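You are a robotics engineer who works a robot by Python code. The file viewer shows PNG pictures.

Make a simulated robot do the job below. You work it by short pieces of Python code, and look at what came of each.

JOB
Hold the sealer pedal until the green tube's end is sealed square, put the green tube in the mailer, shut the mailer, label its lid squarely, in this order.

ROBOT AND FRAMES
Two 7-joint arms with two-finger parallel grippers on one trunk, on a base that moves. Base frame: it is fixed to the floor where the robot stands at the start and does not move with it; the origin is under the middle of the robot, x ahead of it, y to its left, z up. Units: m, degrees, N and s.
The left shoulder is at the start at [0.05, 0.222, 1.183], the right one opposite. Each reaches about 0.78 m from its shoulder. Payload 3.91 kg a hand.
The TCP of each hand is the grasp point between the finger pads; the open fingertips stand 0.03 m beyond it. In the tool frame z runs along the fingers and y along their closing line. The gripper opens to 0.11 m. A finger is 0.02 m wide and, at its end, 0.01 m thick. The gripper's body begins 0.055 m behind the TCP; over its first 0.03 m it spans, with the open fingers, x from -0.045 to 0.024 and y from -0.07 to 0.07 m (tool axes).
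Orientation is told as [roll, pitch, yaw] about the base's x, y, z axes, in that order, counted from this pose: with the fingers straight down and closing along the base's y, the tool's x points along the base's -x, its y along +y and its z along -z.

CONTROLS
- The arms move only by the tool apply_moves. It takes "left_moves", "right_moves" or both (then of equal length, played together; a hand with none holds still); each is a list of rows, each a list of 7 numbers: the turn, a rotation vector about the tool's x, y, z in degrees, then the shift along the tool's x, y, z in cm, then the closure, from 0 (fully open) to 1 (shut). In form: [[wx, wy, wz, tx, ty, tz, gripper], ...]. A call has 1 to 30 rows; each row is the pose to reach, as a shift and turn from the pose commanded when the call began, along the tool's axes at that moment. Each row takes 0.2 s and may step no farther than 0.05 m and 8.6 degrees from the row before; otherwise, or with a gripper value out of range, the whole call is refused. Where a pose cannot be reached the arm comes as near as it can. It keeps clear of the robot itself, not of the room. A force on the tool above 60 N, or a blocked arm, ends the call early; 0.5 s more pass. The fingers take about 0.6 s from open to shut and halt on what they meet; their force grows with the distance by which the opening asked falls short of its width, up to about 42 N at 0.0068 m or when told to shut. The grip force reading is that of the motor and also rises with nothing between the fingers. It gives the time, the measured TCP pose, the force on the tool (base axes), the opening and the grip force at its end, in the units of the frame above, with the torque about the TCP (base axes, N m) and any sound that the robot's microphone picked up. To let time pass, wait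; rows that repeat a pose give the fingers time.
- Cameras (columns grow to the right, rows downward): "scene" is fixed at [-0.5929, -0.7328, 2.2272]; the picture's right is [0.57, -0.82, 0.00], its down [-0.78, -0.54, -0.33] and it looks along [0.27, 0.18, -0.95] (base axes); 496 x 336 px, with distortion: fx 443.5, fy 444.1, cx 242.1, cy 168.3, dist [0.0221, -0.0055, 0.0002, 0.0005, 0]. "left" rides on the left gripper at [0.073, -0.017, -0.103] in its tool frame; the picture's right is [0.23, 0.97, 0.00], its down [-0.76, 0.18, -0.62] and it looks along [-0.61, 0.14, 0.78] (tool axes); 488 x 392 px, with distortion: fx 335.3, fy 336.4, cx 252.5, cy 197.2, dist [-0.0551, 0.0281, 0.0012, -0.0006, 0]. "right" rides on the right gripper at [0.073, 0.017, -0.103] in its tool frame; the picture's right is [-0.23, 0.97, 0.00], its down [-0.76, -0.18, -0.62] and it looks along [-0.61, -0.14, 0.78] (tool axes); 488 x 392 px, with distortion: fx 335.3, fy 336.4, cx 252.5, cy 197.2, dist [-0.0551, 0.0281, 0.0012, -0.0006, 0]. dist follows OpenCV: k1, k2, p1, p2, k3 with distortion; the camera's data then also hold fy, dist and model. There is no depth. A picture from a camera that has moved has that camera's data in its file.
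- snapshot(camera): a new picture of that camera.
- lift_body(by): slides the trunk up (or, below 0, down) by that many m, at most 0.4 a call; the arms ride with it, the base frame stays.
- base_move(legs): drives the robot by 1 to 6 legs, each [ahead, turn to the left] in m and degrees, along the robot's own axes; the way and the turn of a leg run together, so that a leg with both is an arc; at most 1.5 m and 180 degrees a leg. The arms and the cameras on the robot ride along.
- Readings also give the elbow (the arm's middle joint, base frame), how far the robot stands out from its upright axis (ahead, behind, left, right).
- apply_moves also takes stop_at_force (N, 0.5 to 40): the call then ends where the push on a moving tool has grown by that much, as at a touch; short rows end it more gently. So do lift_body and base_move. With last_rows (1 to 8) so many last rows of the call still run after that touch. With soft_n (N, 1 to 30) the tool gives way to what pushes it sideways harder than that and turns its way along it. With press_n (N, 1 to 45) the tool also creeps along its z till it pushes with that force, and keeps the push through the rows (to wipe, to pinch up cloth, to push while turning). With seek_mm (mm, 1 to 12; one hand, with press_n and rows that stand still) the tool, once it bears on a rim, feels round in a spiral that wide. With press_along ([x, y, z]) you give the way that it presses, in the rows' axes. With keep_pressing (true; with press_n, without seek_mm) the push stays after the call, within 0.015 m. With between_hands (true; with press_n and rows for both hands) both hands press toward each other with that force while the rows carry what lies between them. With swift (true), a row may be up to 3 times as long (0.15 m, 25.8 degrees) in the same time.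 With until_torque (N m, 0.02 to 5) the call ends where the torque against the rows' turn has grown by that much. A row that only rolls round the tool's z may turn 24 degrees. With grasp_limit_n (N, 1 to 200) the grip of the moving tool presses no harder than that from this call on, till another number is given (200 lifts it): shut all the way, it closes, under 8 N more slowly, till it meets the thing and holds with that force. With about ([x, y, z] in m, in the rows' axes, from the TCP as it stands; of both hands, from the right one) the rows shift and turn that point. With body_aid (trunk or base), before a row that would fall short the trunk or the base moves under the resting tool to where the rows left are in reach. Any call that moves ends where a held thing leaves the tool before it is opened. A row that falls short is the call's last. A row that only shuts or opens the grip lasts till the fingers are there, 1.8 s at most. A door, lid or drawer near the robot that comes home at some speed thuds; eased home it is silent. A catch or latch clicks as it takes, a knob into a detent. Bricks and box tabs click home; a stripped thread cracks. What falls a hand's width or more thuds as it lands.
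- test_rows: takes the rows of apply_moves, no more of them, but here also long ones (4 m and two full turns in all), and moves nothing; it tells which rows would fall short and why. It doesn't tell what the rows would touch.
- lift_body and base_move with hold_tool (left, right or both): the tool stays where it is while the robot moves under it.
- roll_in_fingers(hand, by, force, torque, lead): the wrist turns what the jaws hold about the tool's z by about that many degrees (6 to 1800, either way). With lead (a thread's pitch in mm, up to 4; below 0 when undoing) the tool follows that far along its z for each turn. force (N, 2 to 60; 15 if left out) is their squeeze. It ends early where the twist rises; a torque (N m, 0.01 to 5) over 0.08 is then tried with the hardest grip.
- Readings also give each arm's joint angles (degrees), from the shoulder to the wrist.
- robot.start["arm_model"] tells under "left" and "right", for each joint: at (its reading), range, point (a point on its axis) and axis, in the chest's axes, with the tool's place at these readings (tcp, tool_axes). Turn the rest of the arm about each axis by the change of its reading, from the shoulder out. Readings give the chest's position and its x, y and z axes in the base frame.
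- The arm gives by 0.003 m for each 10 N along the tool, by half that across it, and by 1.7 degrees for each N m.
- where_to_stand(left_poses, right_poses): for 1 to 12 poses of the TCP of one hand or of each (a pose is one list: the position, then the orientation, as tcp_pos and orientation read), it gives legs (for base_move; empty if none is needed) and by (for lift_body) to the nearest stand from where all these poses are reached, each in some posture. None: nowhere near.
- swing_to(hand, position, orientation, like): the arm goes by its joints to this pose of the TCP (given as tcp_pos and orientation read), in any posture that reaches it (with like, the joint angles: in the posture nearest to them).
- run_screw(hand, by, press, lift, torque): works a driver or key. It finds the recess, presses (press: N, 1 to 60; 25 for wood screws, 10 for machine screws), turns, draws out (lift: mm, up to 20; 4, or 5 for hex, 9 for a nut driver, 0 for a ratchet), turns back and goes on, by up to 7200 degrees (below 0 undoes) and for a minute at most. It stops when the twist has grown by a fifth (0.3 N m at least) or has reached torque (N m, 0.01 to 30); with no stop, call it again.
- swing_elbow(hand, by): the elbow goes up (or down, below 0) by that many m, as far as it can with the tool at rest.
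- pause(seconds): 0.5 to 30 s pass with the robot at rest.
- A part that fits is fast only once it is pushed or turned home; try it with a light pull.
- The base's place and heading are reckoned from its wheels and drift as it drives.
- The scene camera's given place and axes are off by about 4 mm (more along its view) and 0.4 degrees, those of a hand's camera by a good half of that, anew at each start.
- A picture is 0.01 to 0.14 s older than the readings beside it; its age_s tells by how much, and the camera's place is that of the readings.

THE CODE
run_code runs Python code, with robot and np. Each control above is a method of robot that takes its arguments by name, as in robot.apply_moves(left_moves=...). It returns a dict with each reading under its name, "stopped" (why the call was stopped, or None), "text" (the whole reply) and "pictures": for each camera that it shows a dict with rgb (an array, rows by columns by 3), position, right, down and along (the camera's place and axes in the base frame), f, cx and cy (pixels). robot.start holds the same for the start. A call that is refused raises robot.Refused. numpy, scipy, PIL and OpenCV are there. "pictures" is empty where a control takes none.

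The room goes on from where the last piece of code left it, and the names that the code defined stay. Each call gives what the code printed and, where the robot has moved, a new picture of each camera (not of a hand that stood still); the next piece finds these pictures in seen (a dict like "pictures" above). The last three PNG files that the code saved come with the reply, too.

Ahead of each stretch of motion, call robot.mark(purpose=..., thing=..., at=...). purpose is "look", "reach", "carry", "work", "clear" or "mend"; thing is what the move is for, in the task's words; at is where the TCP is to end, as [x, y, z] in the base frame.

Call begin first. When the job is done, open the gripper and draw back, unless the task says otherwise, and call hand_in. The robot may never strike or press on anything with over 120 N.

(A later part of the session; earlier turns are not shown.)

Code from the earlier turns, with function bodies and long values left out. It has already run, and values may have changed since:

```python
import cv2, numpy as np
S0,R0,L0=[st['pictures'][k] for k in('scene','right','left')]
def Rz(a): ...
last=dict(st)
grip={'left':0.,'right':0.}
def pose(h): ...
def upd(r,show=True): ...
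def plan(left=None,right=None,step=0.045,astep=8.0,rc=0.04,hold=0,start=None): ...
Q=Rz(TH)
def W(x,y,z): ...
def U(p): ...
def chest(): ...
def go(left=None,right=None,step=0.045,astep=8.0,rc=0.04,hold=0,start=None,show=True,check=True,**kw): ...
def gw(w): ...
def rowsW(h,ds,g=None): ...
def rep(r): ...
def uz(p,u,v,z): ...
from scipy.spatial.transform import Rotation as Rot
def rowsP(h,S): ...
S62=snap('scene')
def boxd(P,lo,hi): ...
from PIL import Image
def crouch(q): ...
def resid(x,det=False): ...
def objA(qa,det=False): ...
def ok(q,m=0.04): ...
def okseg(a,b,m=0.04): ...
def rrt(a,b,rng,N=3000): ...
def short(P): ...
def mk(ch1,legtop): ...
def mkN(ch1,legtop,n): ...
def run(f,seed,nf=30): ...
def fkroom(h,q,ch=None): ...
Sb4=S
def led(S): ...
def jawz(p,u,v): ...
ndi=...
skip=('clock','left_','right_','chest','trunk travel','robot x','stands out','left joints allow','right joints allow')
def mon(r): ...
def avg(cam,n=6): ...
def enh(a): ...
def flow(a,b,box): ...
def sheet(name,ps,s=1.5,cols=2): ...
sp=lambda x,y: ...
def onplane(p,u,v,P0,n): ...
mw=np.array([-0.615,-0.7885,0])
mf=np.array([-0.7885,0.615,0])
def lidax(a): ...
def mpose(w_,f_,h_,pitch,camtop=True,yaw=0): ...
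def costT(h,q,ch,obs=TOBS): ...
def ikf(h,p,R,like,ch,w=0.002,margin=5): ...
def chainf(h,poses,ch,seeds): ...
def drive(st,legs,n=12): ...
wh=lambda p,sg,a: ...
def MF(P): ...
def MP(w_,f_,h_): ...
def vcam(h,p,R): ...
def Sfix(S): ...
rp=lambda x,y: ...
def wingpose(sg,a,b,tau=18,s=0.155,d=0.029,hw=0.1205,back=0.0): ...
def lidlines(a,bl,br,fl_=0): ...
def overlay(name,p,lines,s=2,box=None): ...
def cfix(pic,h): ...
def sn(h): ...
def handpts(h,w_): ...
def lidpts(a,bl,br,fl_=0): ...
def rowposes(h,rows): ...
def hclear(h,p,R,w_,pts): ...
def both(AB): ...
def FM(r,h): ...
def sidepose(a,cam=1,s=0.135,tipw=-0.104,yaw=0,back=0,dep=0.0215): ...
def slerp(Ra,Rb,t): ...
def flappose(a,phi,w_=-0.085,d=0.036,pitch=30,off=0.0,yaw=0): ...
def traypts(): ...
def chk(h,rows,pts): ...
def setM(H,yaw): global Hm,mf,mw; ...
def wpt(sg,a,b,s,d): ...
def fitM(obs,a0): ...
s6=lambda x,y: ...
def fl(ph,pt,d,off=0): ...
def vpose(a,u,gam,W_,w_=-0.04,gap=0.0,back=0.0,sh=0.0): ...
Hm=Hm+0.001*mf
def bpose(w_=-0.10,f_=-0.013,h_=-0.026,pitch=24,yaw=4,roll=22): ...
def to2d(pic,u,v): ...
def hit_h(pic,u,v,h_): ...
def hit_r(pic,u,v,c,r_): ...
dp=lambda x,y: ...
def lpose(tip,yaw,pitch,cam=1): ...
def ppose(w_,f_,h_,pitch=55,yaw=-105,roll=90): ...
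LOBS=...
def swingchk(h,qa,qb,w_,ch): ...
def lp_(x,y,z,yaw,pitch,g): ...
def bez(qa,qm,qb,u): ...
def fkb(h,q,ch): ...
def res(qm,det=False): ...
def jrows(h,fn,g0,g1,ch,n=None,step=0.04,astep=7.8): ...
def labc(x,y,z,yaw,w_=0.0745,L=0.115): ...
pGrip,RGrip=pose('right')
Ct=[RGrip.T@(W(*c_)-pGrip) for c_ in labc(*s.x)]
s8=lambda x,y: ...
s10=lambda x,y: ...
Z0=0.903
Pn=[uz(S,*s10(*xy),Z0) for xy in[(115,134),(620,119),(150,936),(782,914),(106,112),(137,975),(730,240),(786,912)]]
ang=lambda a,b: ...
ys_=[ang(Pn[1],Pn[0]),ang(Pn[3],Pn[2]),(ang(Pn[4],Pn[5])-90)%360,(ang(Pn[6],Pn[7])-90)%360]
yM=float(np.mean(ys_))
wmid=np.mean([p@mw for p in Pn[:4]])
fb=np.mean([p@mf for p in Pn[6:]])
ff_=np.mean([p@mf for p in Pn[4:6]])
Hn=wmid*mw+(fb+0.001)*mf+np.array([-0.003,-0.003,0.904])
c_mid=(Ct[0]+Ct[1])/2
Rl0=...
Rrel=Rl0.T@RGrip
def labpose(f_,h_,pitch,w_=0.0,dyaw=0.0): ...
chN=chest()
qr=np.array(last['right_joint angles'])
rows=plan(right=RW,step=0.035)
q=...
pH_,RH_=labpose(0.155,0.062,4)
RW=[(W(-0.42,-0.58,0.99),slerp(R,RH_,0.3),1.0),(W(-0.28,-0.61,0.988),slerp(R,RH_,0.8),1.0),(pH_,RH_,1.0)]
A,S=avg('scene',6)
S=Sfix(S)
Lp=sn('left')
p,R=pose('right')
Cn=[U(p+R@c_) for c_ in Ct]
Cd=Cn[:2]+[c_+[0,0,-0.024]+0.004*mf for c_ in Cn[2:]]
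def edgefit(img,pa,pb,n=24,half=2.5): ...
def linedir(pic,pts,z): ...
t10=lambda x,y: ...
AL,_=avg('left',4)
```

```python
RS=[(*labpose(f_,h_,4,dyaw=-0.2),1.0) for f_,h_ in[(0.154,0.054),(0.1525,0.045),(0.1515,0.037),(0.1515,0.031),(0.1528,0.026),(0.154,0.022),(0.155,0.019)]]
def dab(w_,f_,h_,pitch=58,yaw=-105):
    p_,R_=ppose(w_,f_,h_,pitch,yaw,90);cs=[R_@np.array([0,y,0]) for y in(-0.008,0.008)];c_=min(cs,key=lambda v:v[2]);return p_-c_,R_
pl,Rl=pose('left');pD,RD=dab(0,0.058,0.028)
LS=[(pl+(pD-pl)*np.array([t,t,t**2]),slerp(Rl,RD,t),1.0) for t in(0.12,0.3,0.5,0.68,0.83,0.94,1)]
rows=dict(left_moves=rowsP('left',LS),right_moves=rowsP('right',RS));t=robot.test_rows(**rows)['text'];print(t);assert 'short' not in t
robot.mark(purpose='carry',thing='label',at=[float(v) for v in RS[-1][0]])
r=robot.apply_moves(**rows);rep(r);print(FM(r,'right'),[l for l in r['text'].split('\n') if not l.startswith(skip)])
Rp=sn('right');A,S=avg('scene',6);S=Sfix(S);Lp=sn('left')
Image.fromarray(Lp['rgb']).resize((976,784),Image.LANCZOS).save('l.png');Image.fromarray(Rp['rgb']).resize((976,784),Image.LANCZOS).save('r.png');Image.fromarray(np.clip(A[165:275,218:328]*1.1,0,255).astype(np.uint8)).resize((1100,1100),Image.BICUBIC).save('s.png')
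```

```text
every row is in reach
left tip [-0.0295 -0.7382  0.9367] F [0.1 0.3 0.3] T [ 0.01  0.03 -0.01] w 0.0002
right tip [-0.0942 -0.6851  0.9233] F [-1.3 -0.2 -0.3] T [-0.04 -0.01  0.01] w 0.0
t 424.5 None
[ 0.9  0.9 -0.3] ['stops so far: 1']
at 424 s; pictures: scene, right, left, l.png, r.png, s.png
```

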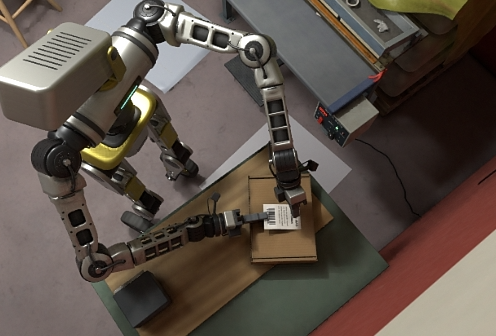

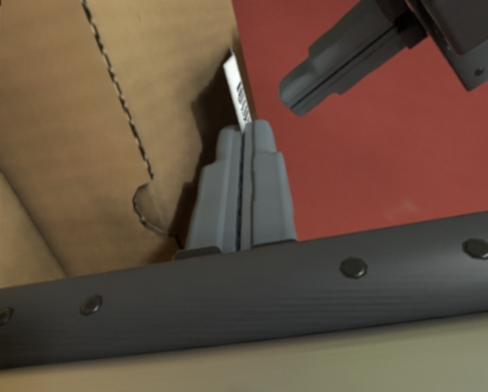

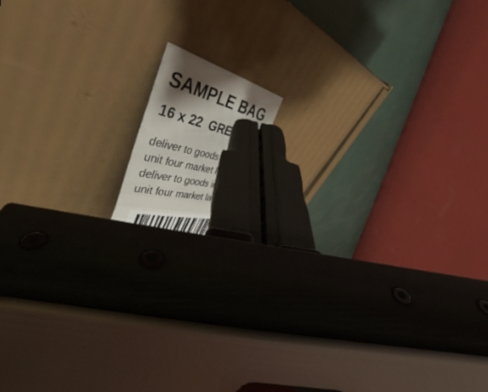

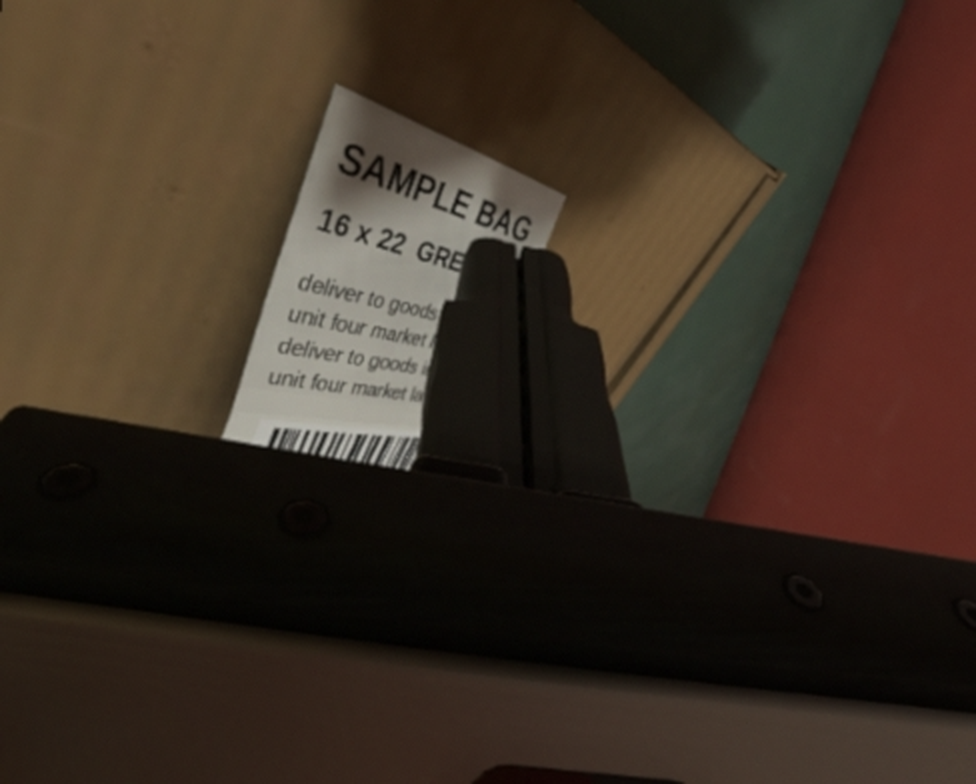

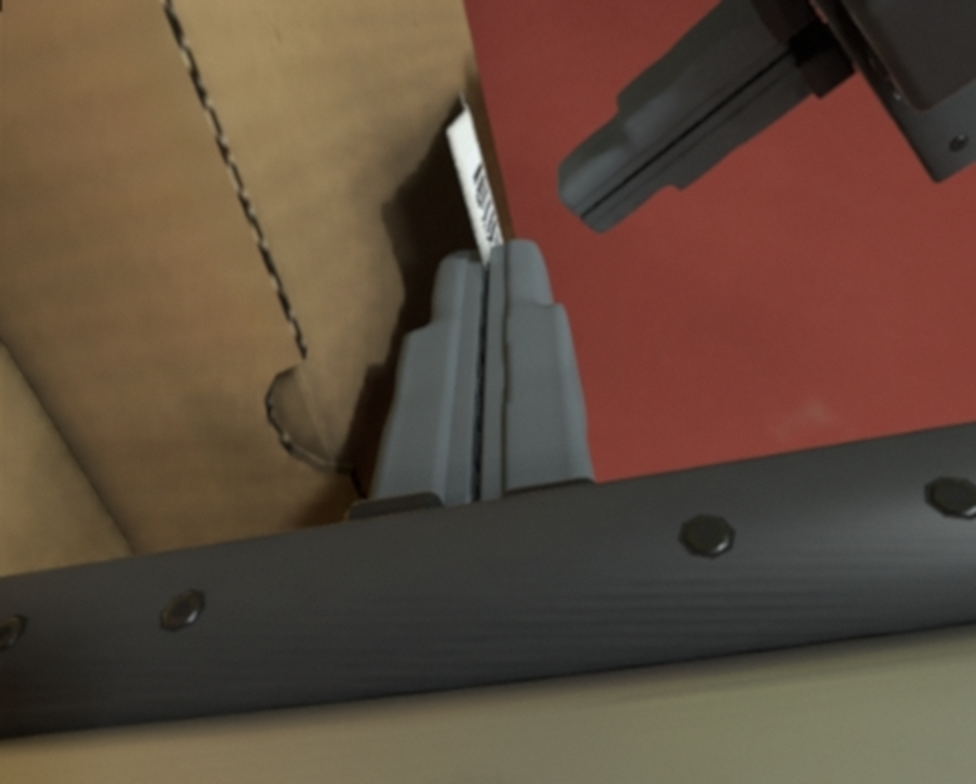

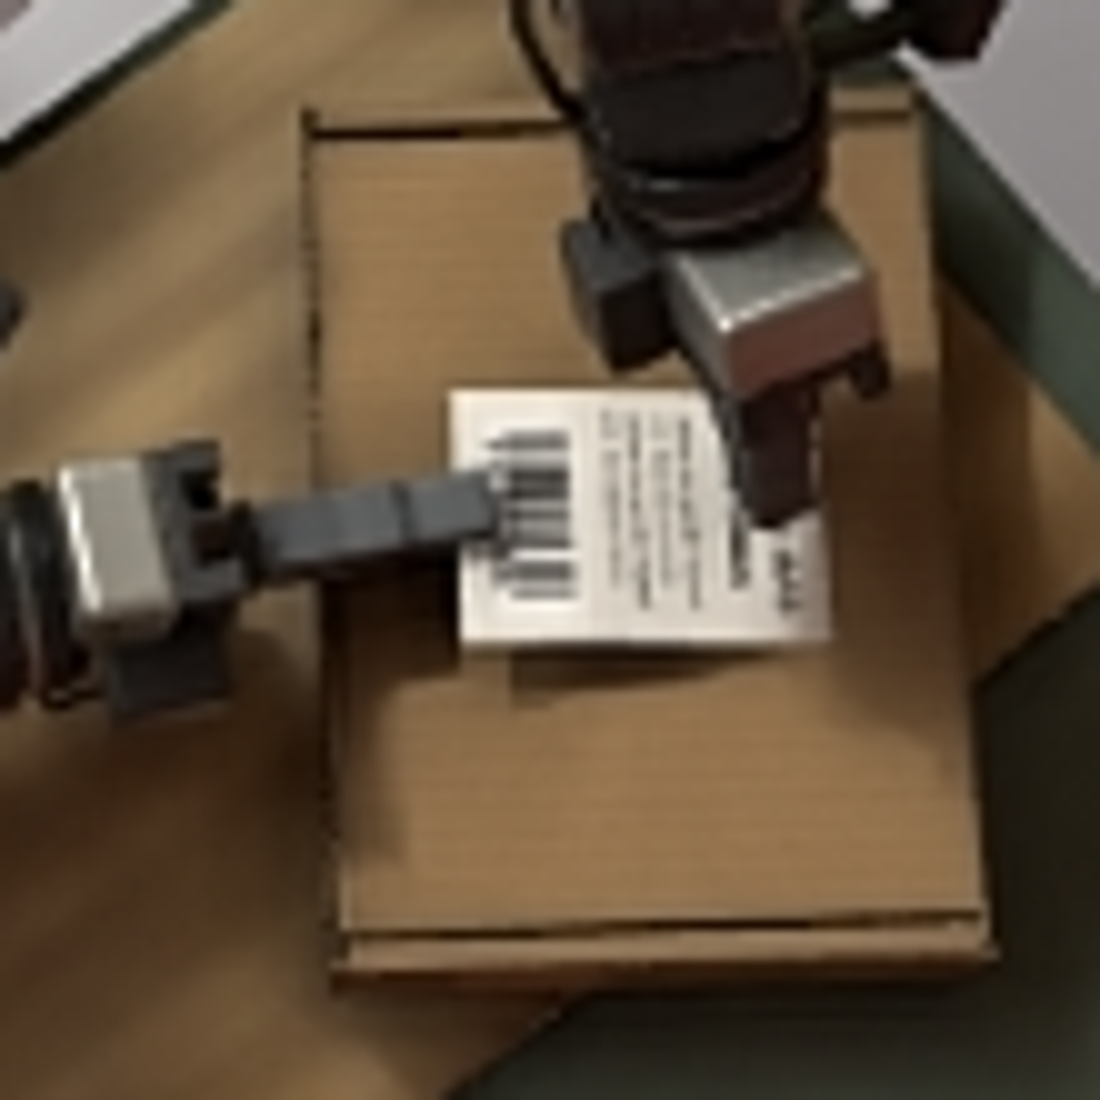

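```python
AL,_=avg('left',4)
print('far edge L',linedir(Lp,edgefit(AL,(337/2,85/2),(566/2,197/2),half=4),0.904),'back edge L',linedir(Lp,edgefit(AL,(580/2,3/2),(770/2,165/2),half=2),0.904))
robot.mark(purpose='work',thing='label',at=[float(v) for v in dab(0,0.056,0)[0]])
r=robot.apply_moves(left_moves=rowsW('left',[tuple(-0.002*mf+np.array([0,0,-d])) for d in(0.008,0.015,0.021,0.026,0.031,0.036)]),stop_at_force=3);rep(r)
p,R=pose('left');dnL=[float(v) for v in R.T@np.array([0,0,-1.])]
r=robot.apply_moves(left_moves=[[0,0,0,0,0,0,1.0]]*5,press_n=8,press_along=dnL,keep_pressing=True);rep(r);print(FM(r,'left'),FM(r,'right'),[l for l in r['text'].split('\n') if not l.startswith(skip)])
Rp=sn('right');Lp=sn('left');Image.fromarray(Lp['rgb']).resize((976,784),Image.LANCZOS).save('l.png');Image.fromarray(Rp['rgb']).resize((976,784),Image.LANCZOS).save('r.png')
```

```text
far edge L (np.float64(0.17702323703116463), array([0.0002, 0.041 , 0.    ])) back edge L (np.float64(0.17211632199831683), array([0.057 , 0.0009, 0.    ]))
left tip [-0.0281 -0.7399  0.9098] F [-1.1 -0.6  1.9] T [0.01 0.03 0.01] w 0.0002
right tip [-0.094  -0.6854  0.9228] F [ 1.2 -0.6 -0.1] T [-0.02  0.04 -0.02] w 0.0
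t 426.6 stopped in row 6 (left hand): the force on the tool changed by as much as was asked; the commanded pose now lies on the row's line, as far along as the tool got
left tip [-0.0278 -0.7396  0.9086] F [-0.2  2.8  7.2] T [0.01 0.   0.  ] w 0.0002
right tip [-0.0937 -0.6855  0.923 ] F [ 1.7 -1.9 -1.2] T [ 0.03  0.02 -0.05] w 0.0
t 427.7 None
[-2.2  1.8  7.2] [ 0.6 -2.4 -1.2] ['stops so far: 1']
at 428 s; pictures: scene, left, l.png, r.png
```

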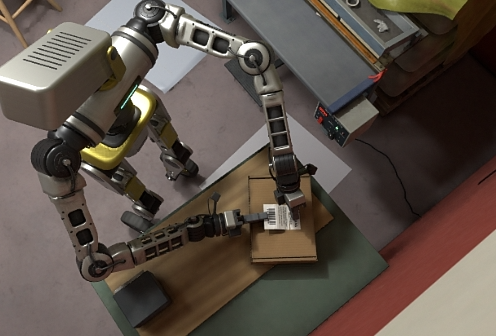

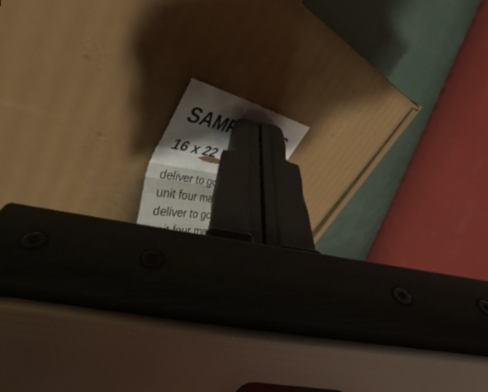

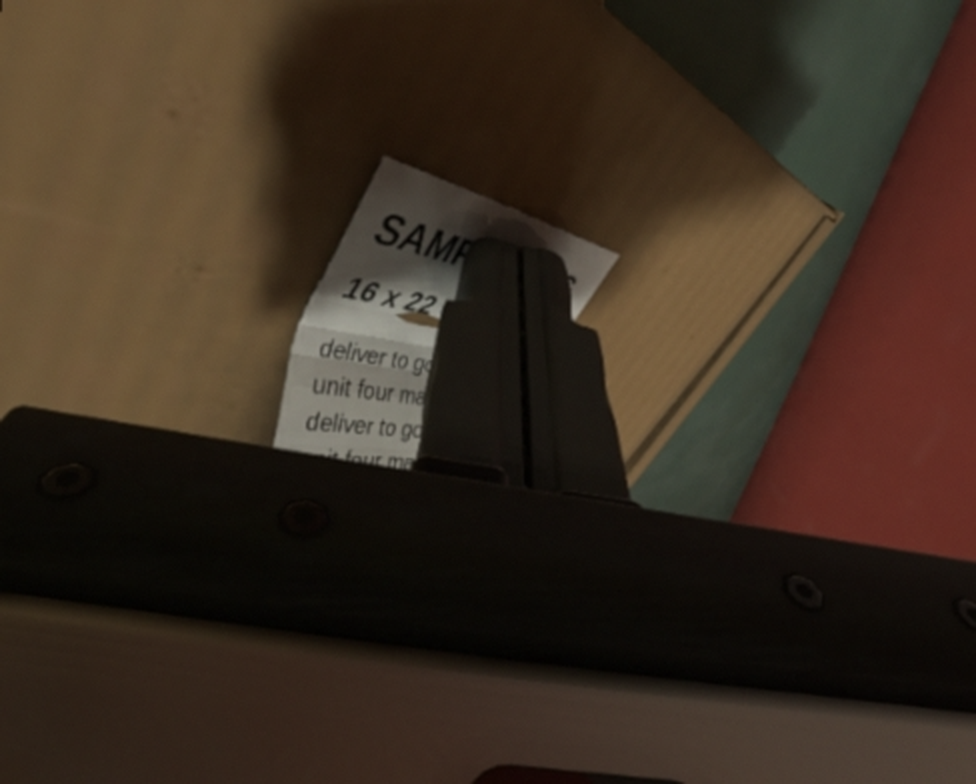

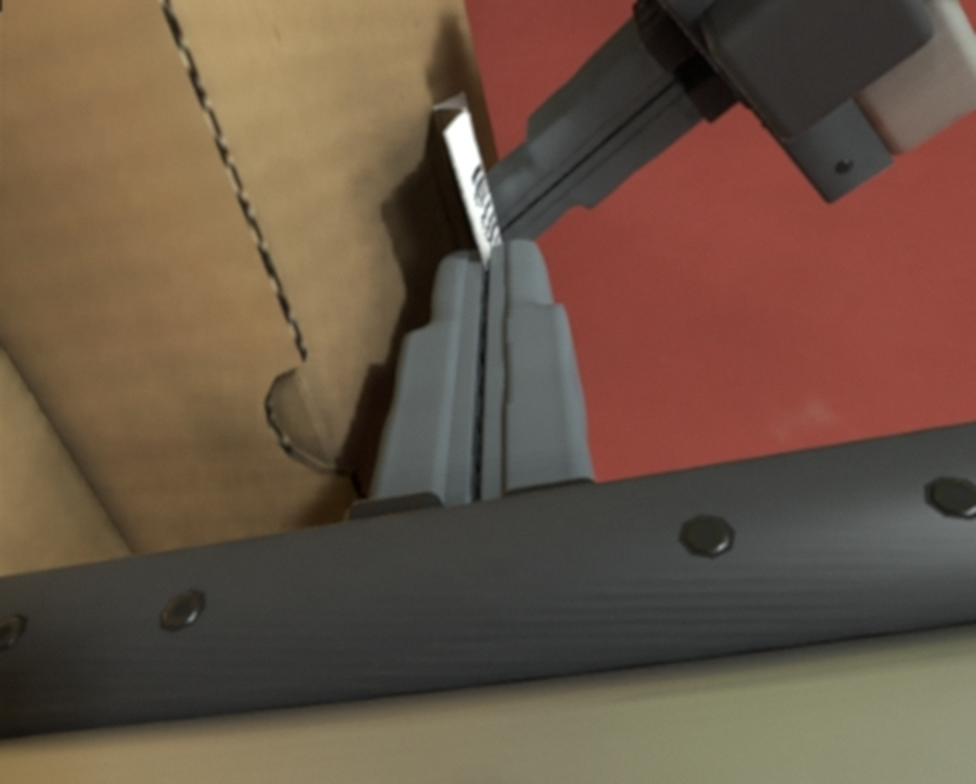

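```python
p,R=pose('right');bk=-U(R[:,2])
ds=[(0.0003*bk+[0,0,0.0015],gw(0.006)),(0.002*bk+[0,0,0.003],gw(0.008)),(0.010*bk+[0,0,0.003],gw(0.009)),(0.022*bk+[0,0,0.004],gw(0.011)),(0.038*bk+[0,0,0.009],gw(0.016)),(0.058*bk+[0,0,0.02],gw(0.026)),(0.08*bk+[0,0,0.036],gw(0.04)),(0.098*bk+[0,0,0.052],gw(0.055)),(0.108*bk+[0,0,0.062],gw(0.065))]
rr=[[0,0,0,*map(float,100*R.T@W(*d)),g] for d,g in ds];t=robot.test_rows(right_moves=rr)['text'];print(t);assert 'short' not in t
robot.mark(purpose='clear',thing='label',at=[float(v) for v in p+W(*ds[-1][0])])
r=robot.apply_moves(right_moves=rr);grip['right']=ds[-1][1];rep(r);print(FM(r,'left'),FM(r,'right'),[l for l in r['text'].split('\n') if not l.startswith(skip)])
Rp=sn('right');Lp=sn('left');A,S=avg('scene',4);S=Sfix(S);Image.fromarray(Lp['rgb']).resize((976,784),Image.LANCZOS).save('l.png');Image.fromarray(Rp['rgb']).resize((976,784),Image.LANCZOS).save('r.png');Image.fromarray(np.clip(A[165:275,218:328]*1.1,0,255).astype(np.uint8)).resize((1100,1100),Image.BICUBIC).save('s.png')
```

```text
every row is in reach
left tip [-0.0275 -0.74    0.9086] F [-0.2  1.1  8.2] T [ 0.01 -0.01  0.02] w 0.0002
right tip [-0.1914 -0.6371  0.996 ] F [-0.5  0.2 -0.3] T [0.01 0.04 0.  ] w 0.0649
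t 430.5 None
[-0.7  0.8  8.2] [ 0.1  0.5 -0.3] ['stops so far: 1']
at 431 s; pictures: scene, right, l.png, r.png, s.png
```

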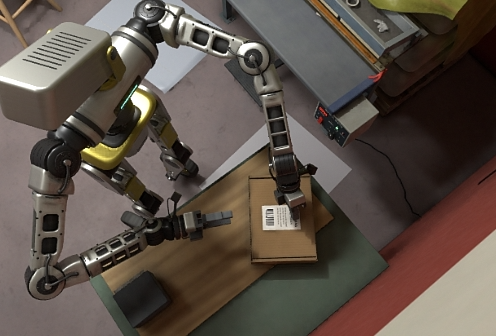

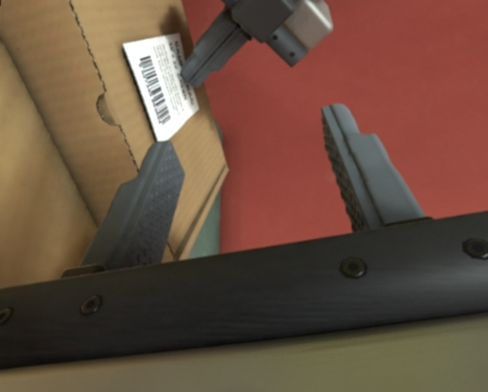

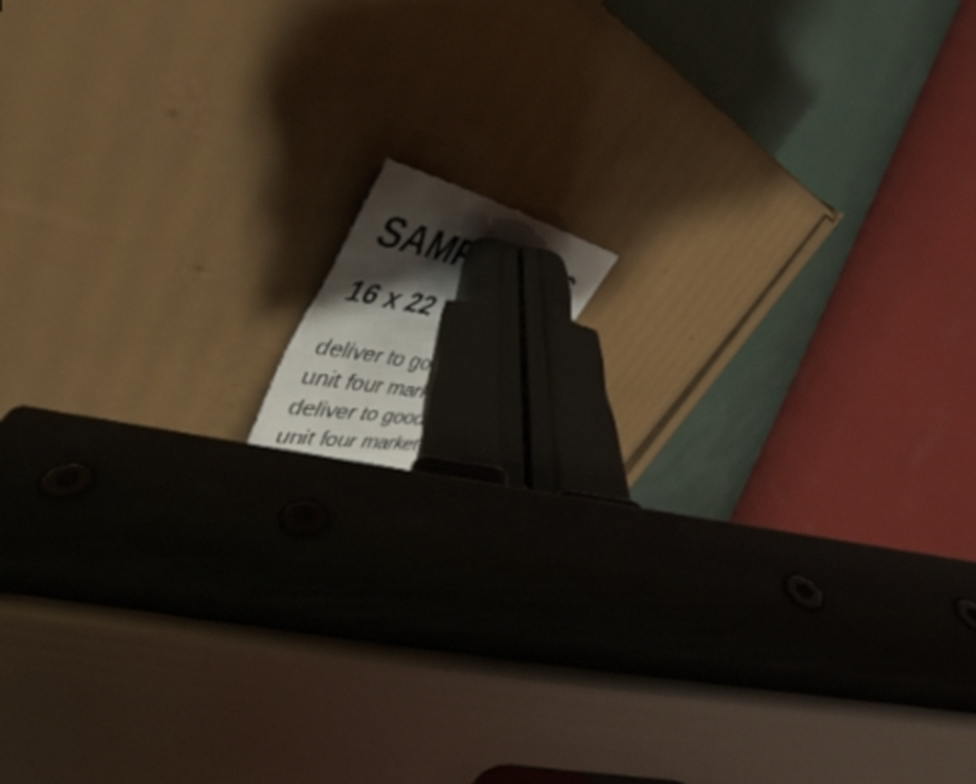

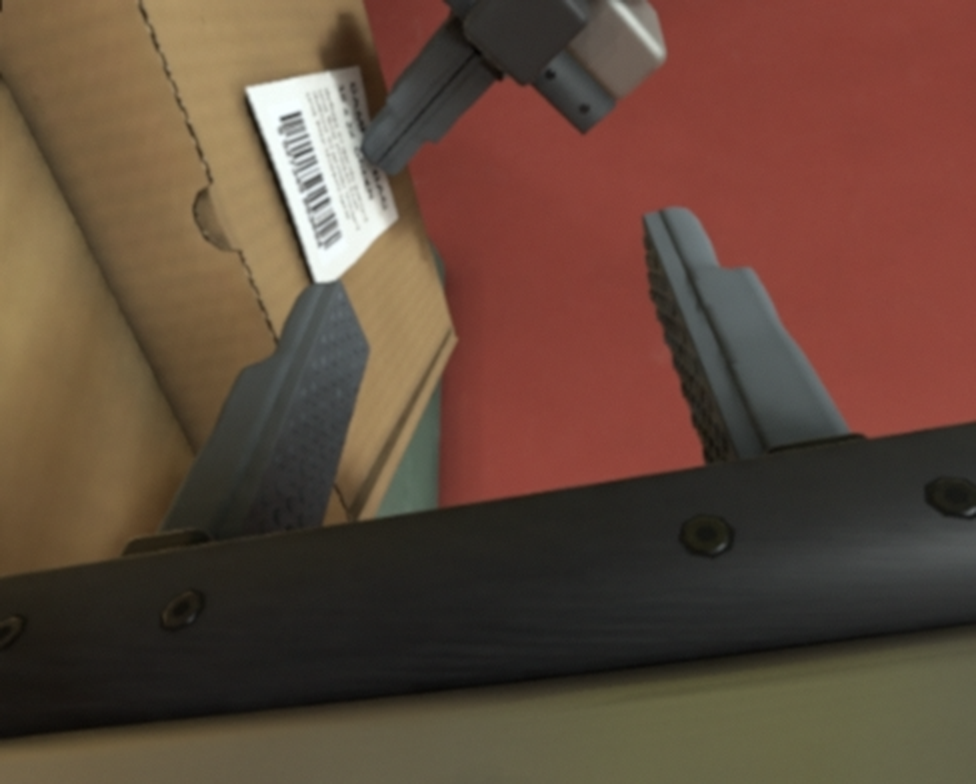

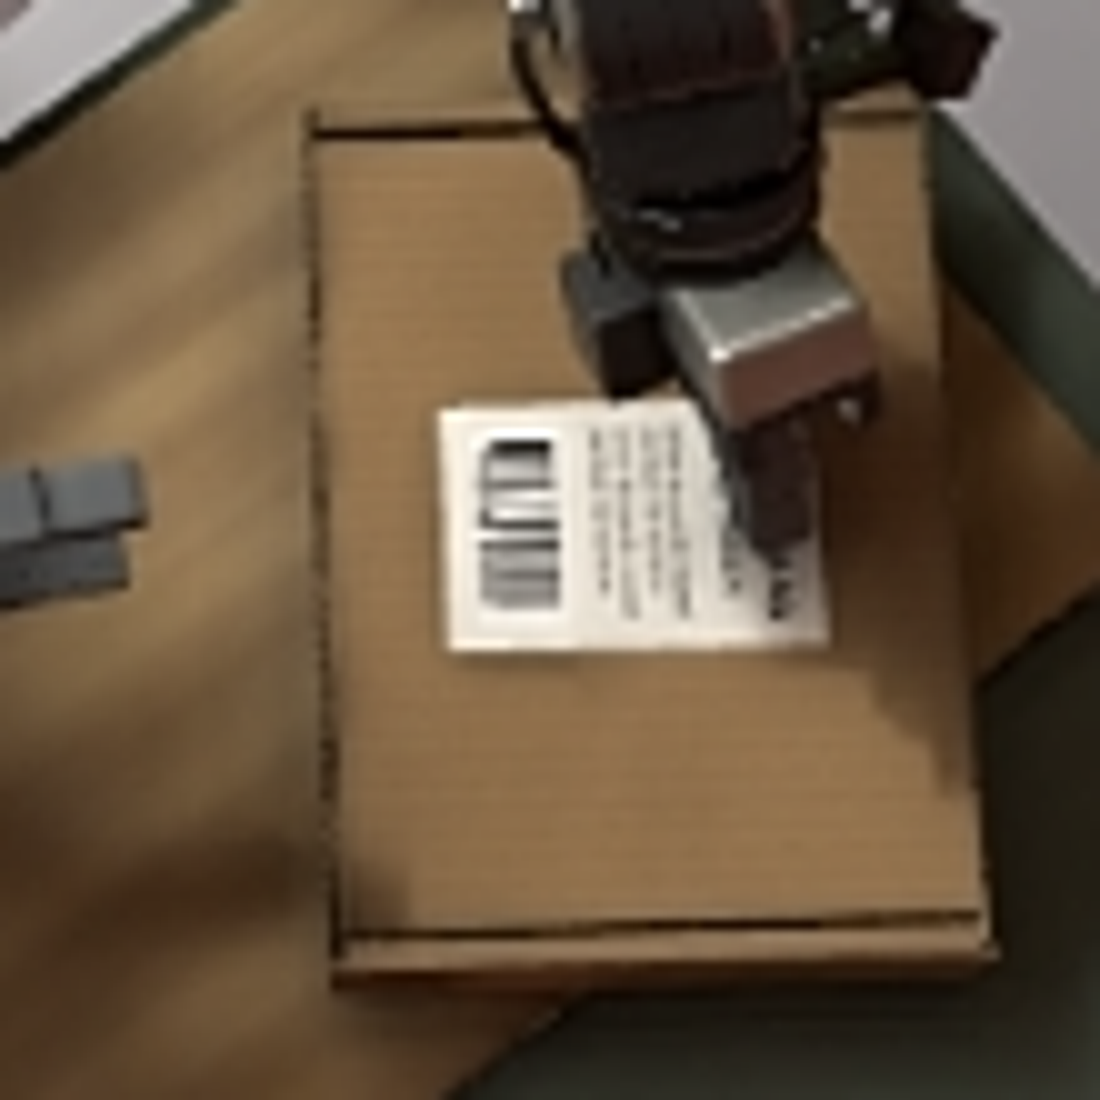

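```python
def tipM(h): p,R=pose(h);return MF(U(p+0.03*R[:,2]))
print(tipM('left'))
def nextdab(df,dw=0.0,N=9,hold=7):
    p,R=pose('left');t=U(p+0.03*R[:,2]);z0=t[2]
    S_=[(p+W(*(k*(df*mf+dw*mw)+np.array([0,0,zz-z0]))),R,1.0) for k,zz in[(0.03,0.916),(0.35,0.924),(0.75,0.923),(0.98,0.916),(1,0.9105)]]
    robot.mark(purpose='work',thing='label',at=[float(v) for v in S_[-1][0]])
    r=robot.apply_moves(left_moves=rowsP('left',S_));upd(r,False);print('hover',tipM('left'),FM(r,'left'))
    r=robot.apply_moves(left_moves=[[0,0,0,0,0,0,1.0]]*hold,press_n=N,press_along=dnL);upd(r,False);print('press',tipM('left'),FM(r,'left'),r['clock'],[l for l in r['text'].split('\n') if not l.startswith(skip)])
nextdab(0.040);nextdab(0.039)
Rp=sn('right');Lp=sn('left');Image.fromarray(Lp['rgb']).resize((976,784),Image.LANCZOS).save('l.png');Image.fromarray(Rp['rgb'][0:200,50:270]).resize((1100,1000),Image.BICUBIC).save('r.png')
```

```text
[0.0064 0.0544 0.0046]
hover [0.0074 0.0952 0.0036] [-0.1  0.3  3.6]
press [0.0074 0.0952 0.0031] [-2.1  1.1  8.2] 433.4 ['stops so far: 1']
hover [0.0087 0.1342 0.0025] [-1.3  0.3  3.5]
press [0.0087 0.1343 0.0021] [-3.2  1.3  8.2] 436.4 ['stops so far: 1']
at 436 s; pictures: scene, left, l.png, r.png
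```

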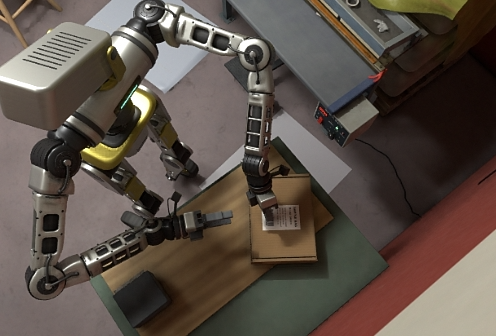

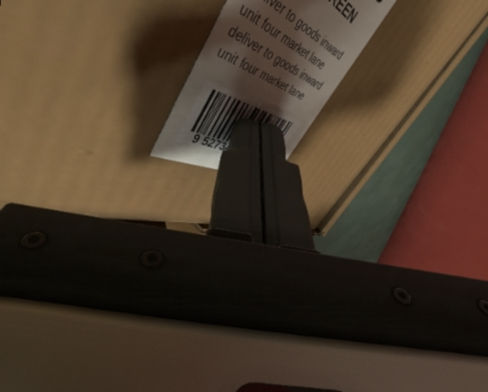

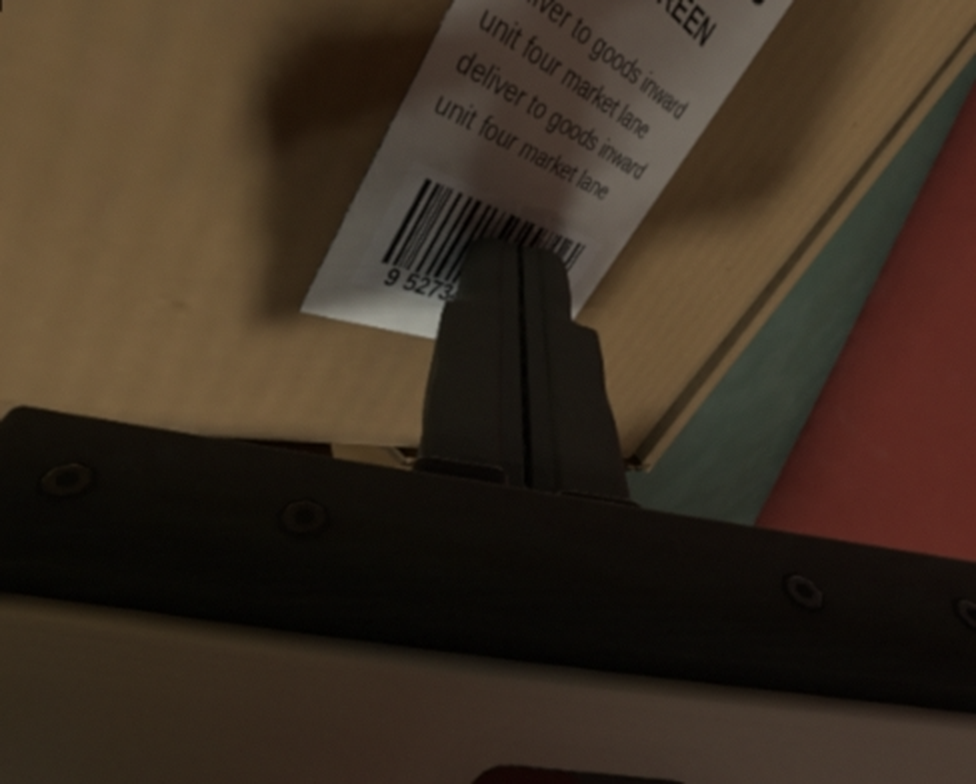

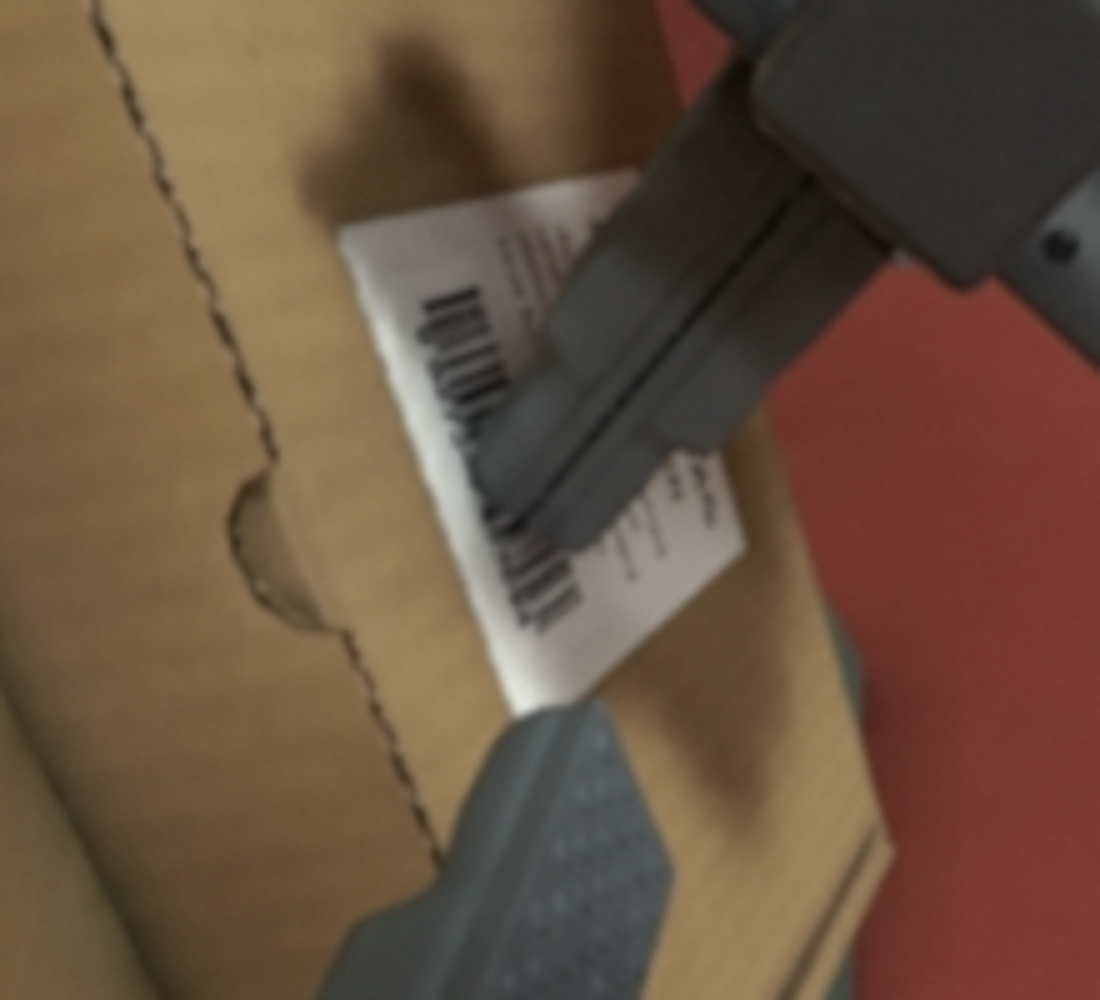

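```python
p,R=pose('left');bk=-U(R[:,2])
way=[(p+W(0,0,0.012)+W(*(0.005*bk)),R,1.0),(p+W(0,0,0.03)+W(*(0.03*bk)),R,gw(0.015)),(p+W(0.03,0.02,0.02)+W(*(0.15*bk)),R,gw(0.10))]
robot.mark(purpose='clear',thing='label',at=[float(v) for v in way[-1][0]])
r=go(left=way,step=0.03,rc=0.012)
AR,Rp=avg('right',4);AL,Lp=avg('left',4);Lp=cfix(Lp,'left');A,S=avg('scene',6);S=Sfix(S)
Image.fromarray(np.clip(AL*1.4,0,255).astype(np.uint8)).resize((976,784),Image.LANCZOS).save('l.png');Image.fromarray(AR[0:280,0:270].astype(np.uint8)).resize((1080,1120),Image.BICUBIC).save('r.png');Image.fromarray(np.clip(A[165:275,218:328]*1.1,0,255).astype(np.uint8)).resize((1100,1100),Image.BICUBIC).save('s.png')
```

```text
t 438.6 stopped: None
left U [-0.0384 -0.5841  1.0726] ori [ 32.2   0.  165.1] F [ 0.  -0.1 -0.7] w 0.0997 g 0.0 q [116.8, 31.9, -122.3, 112.5, -99.2, 40.8, 136.6]
right U [-0.2177 -0.624   0.9991] ori [  84.3    0.8 -115.6] F [ 0.3  0.6 -0.2] w 0.0649 g 0.2 q [33.0, 62.1, -72.9, 120.6, -64.5, -22.4, -150.7]
   stops so far: 1
at 439 s; pictures: scene, left, l.png, r.png, s.png
```

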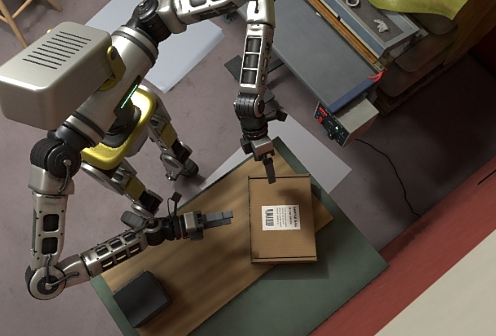

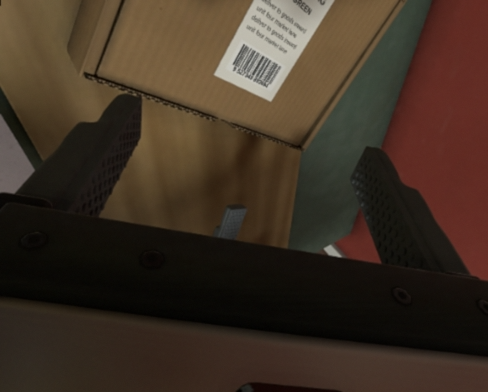

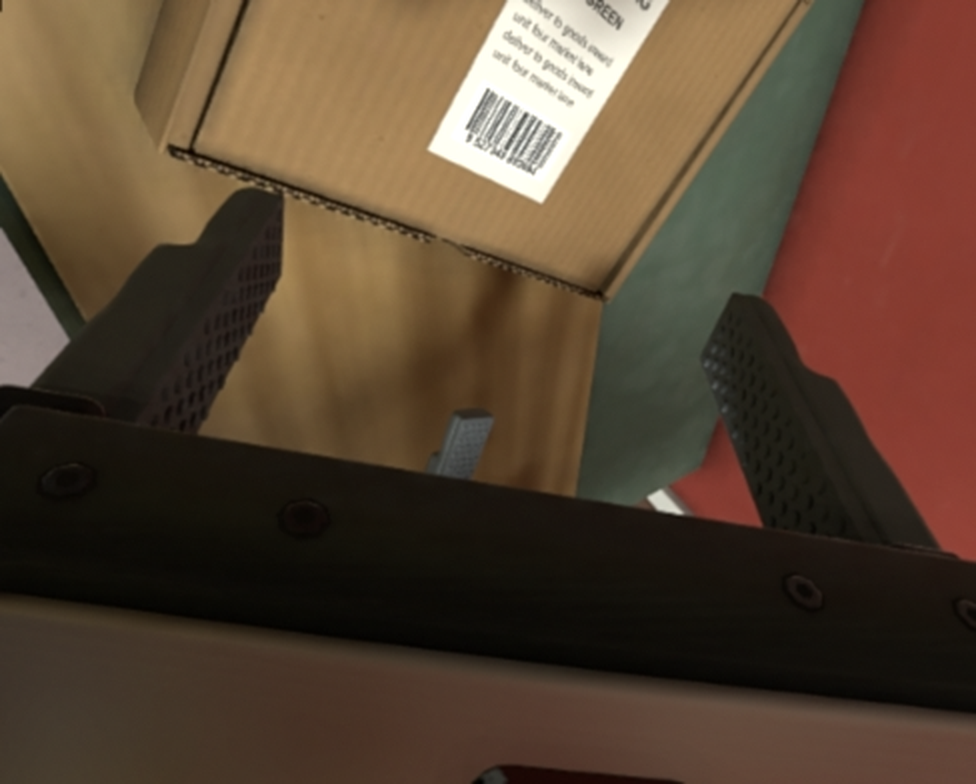

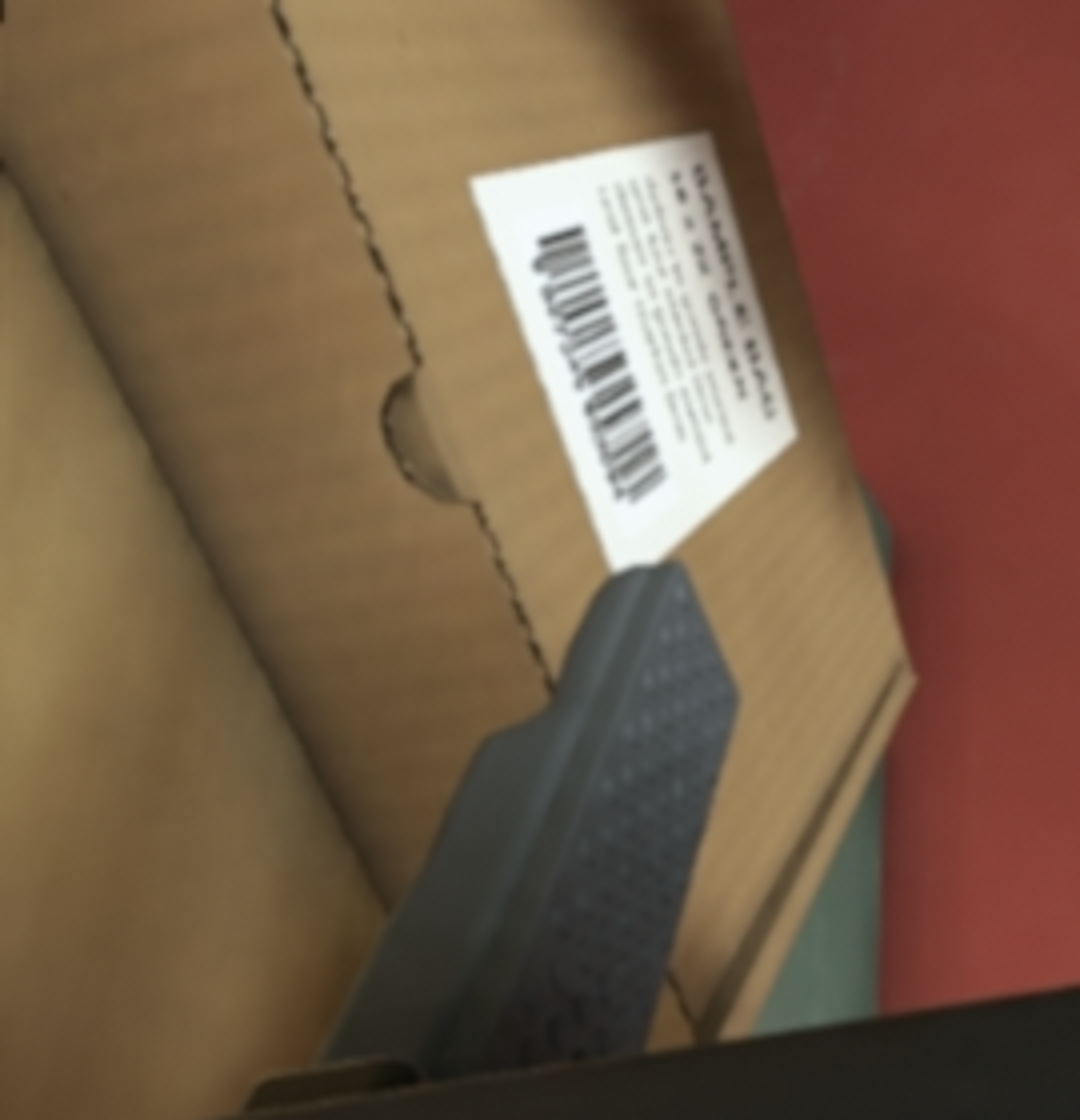

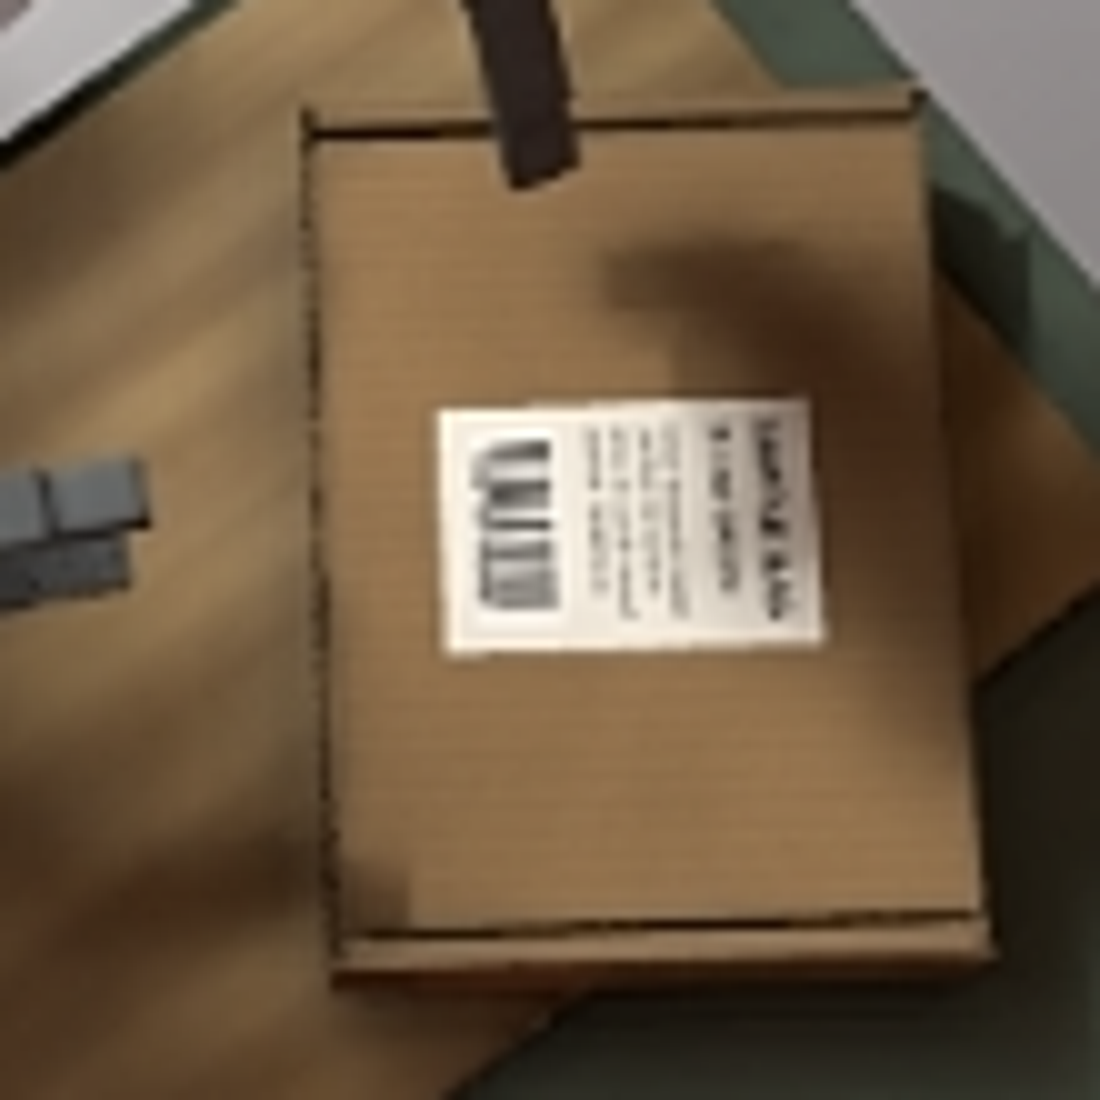

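```python
for n,(a,b) in dict(front=((438,410),(447,655)),back=((807,397),(825,643)),near=((438,410),(807,397)),far=((447,655),(825,643))).items(): print(n,linedir(S,edgefit(A,t10(*a),t10(*b)),0.903))
for n,(a,b) in dict(gapnear=((590,127),(910,114)),gapfar=((350,936),(980,914))).items(): print(n,ang(uz(S,*t10(*b),0.903),uz(S,*t10(*a),0.903))-yM)
r=upd(robot.pause(seconds=5),False)
AR2,_=avg('right',4);A2,S2_=avg('scene',4)
print('change in right picture',np.abs(AR2-AR)[0:280,0:270].max().round(1),flow(dict(rgb=AR.astype(np.uint8)),dict(rgb=AR2.astype(np.uint8)),(112,30,200,130)).round(2))
Image.fromarray(np.hstack([S0['rgb'],A2.astype(np.uint8)])).resize((1488,504),Image.LANCZOS).save('s.png')
print('dispenser shift px',flow(S0,S2_,(150,295,175,325)).round(2),'stack',flow(Sb4,S2_,(205,18,226,40)).round(2))
```

```text
front (np.float64(-0.7774878267003942), array([-0.0009,  0.1541, -0.001 ]))
back (np.float64(-0.2685994138242904), array([ 0.0003,  0.04  , -0.001 ]))
near (np.float64(0.8174378909252766), array([-0.0381,  0.1018, -0.001 ]))
far (np.float64(-0.41235085996333964), array([ 0.0373,  0.1009, -0.001 ]))
gapnear 0.6704969678990267
gapfar 0.23197114823949505
change in right picture 20.2 [-0.07 -0.15]
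dispenser shift px [ 1.38 -0.55] stack [ 5.32 -3.36]
at 444 s; pictures: scene, s.png
```

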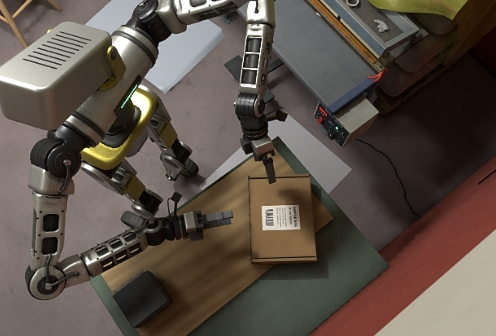

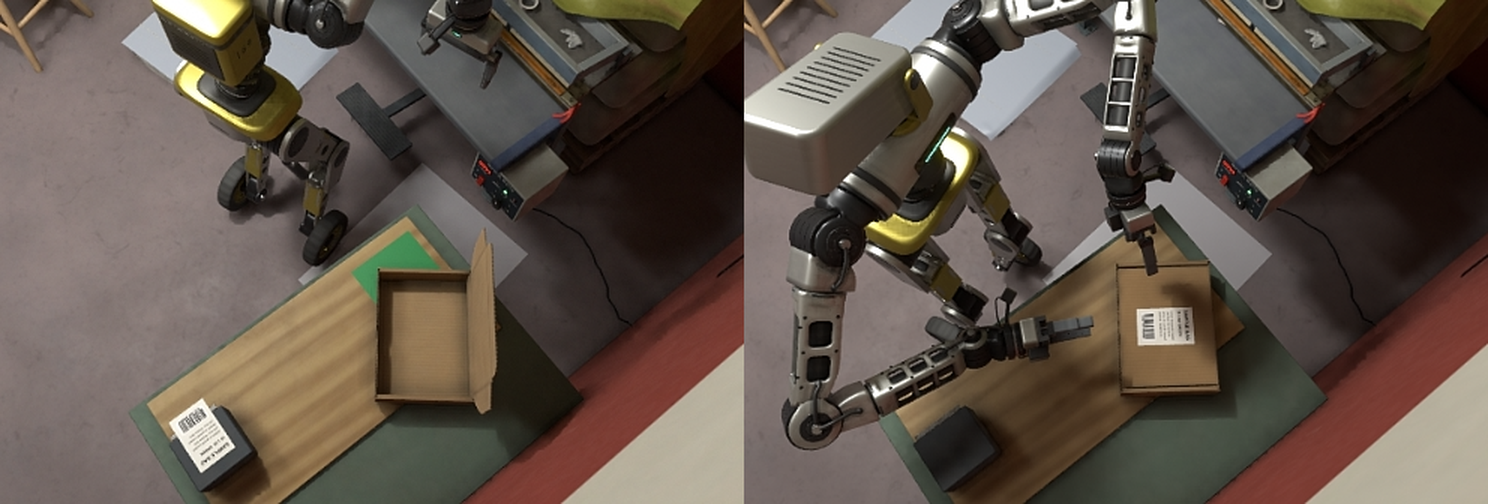

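```python
a=np.hstack([S62['rgb'][0:70,180:250],S2_['rgb'][0:70,180:250]]);b=np.hstack([S62['rgb'][262:332,106:176],S2_['rgb'][262:332,106:176]])
Image.fromarray(np.clip(np.vstack([a,b])*1.3,0,255).astype(np.uint8)).resize((1120,1120),Image.BICUBIC).save('c.png')
print('mailer near-front corner moved',(uz(S2_,248.4,175.6,0.904)-uz(S0,251.5,179.5,0.904)).round(3))
```

```text
mailer near-front corner moved [0.    0.016 0.   ]
at 444 s; pictures: c.png
```

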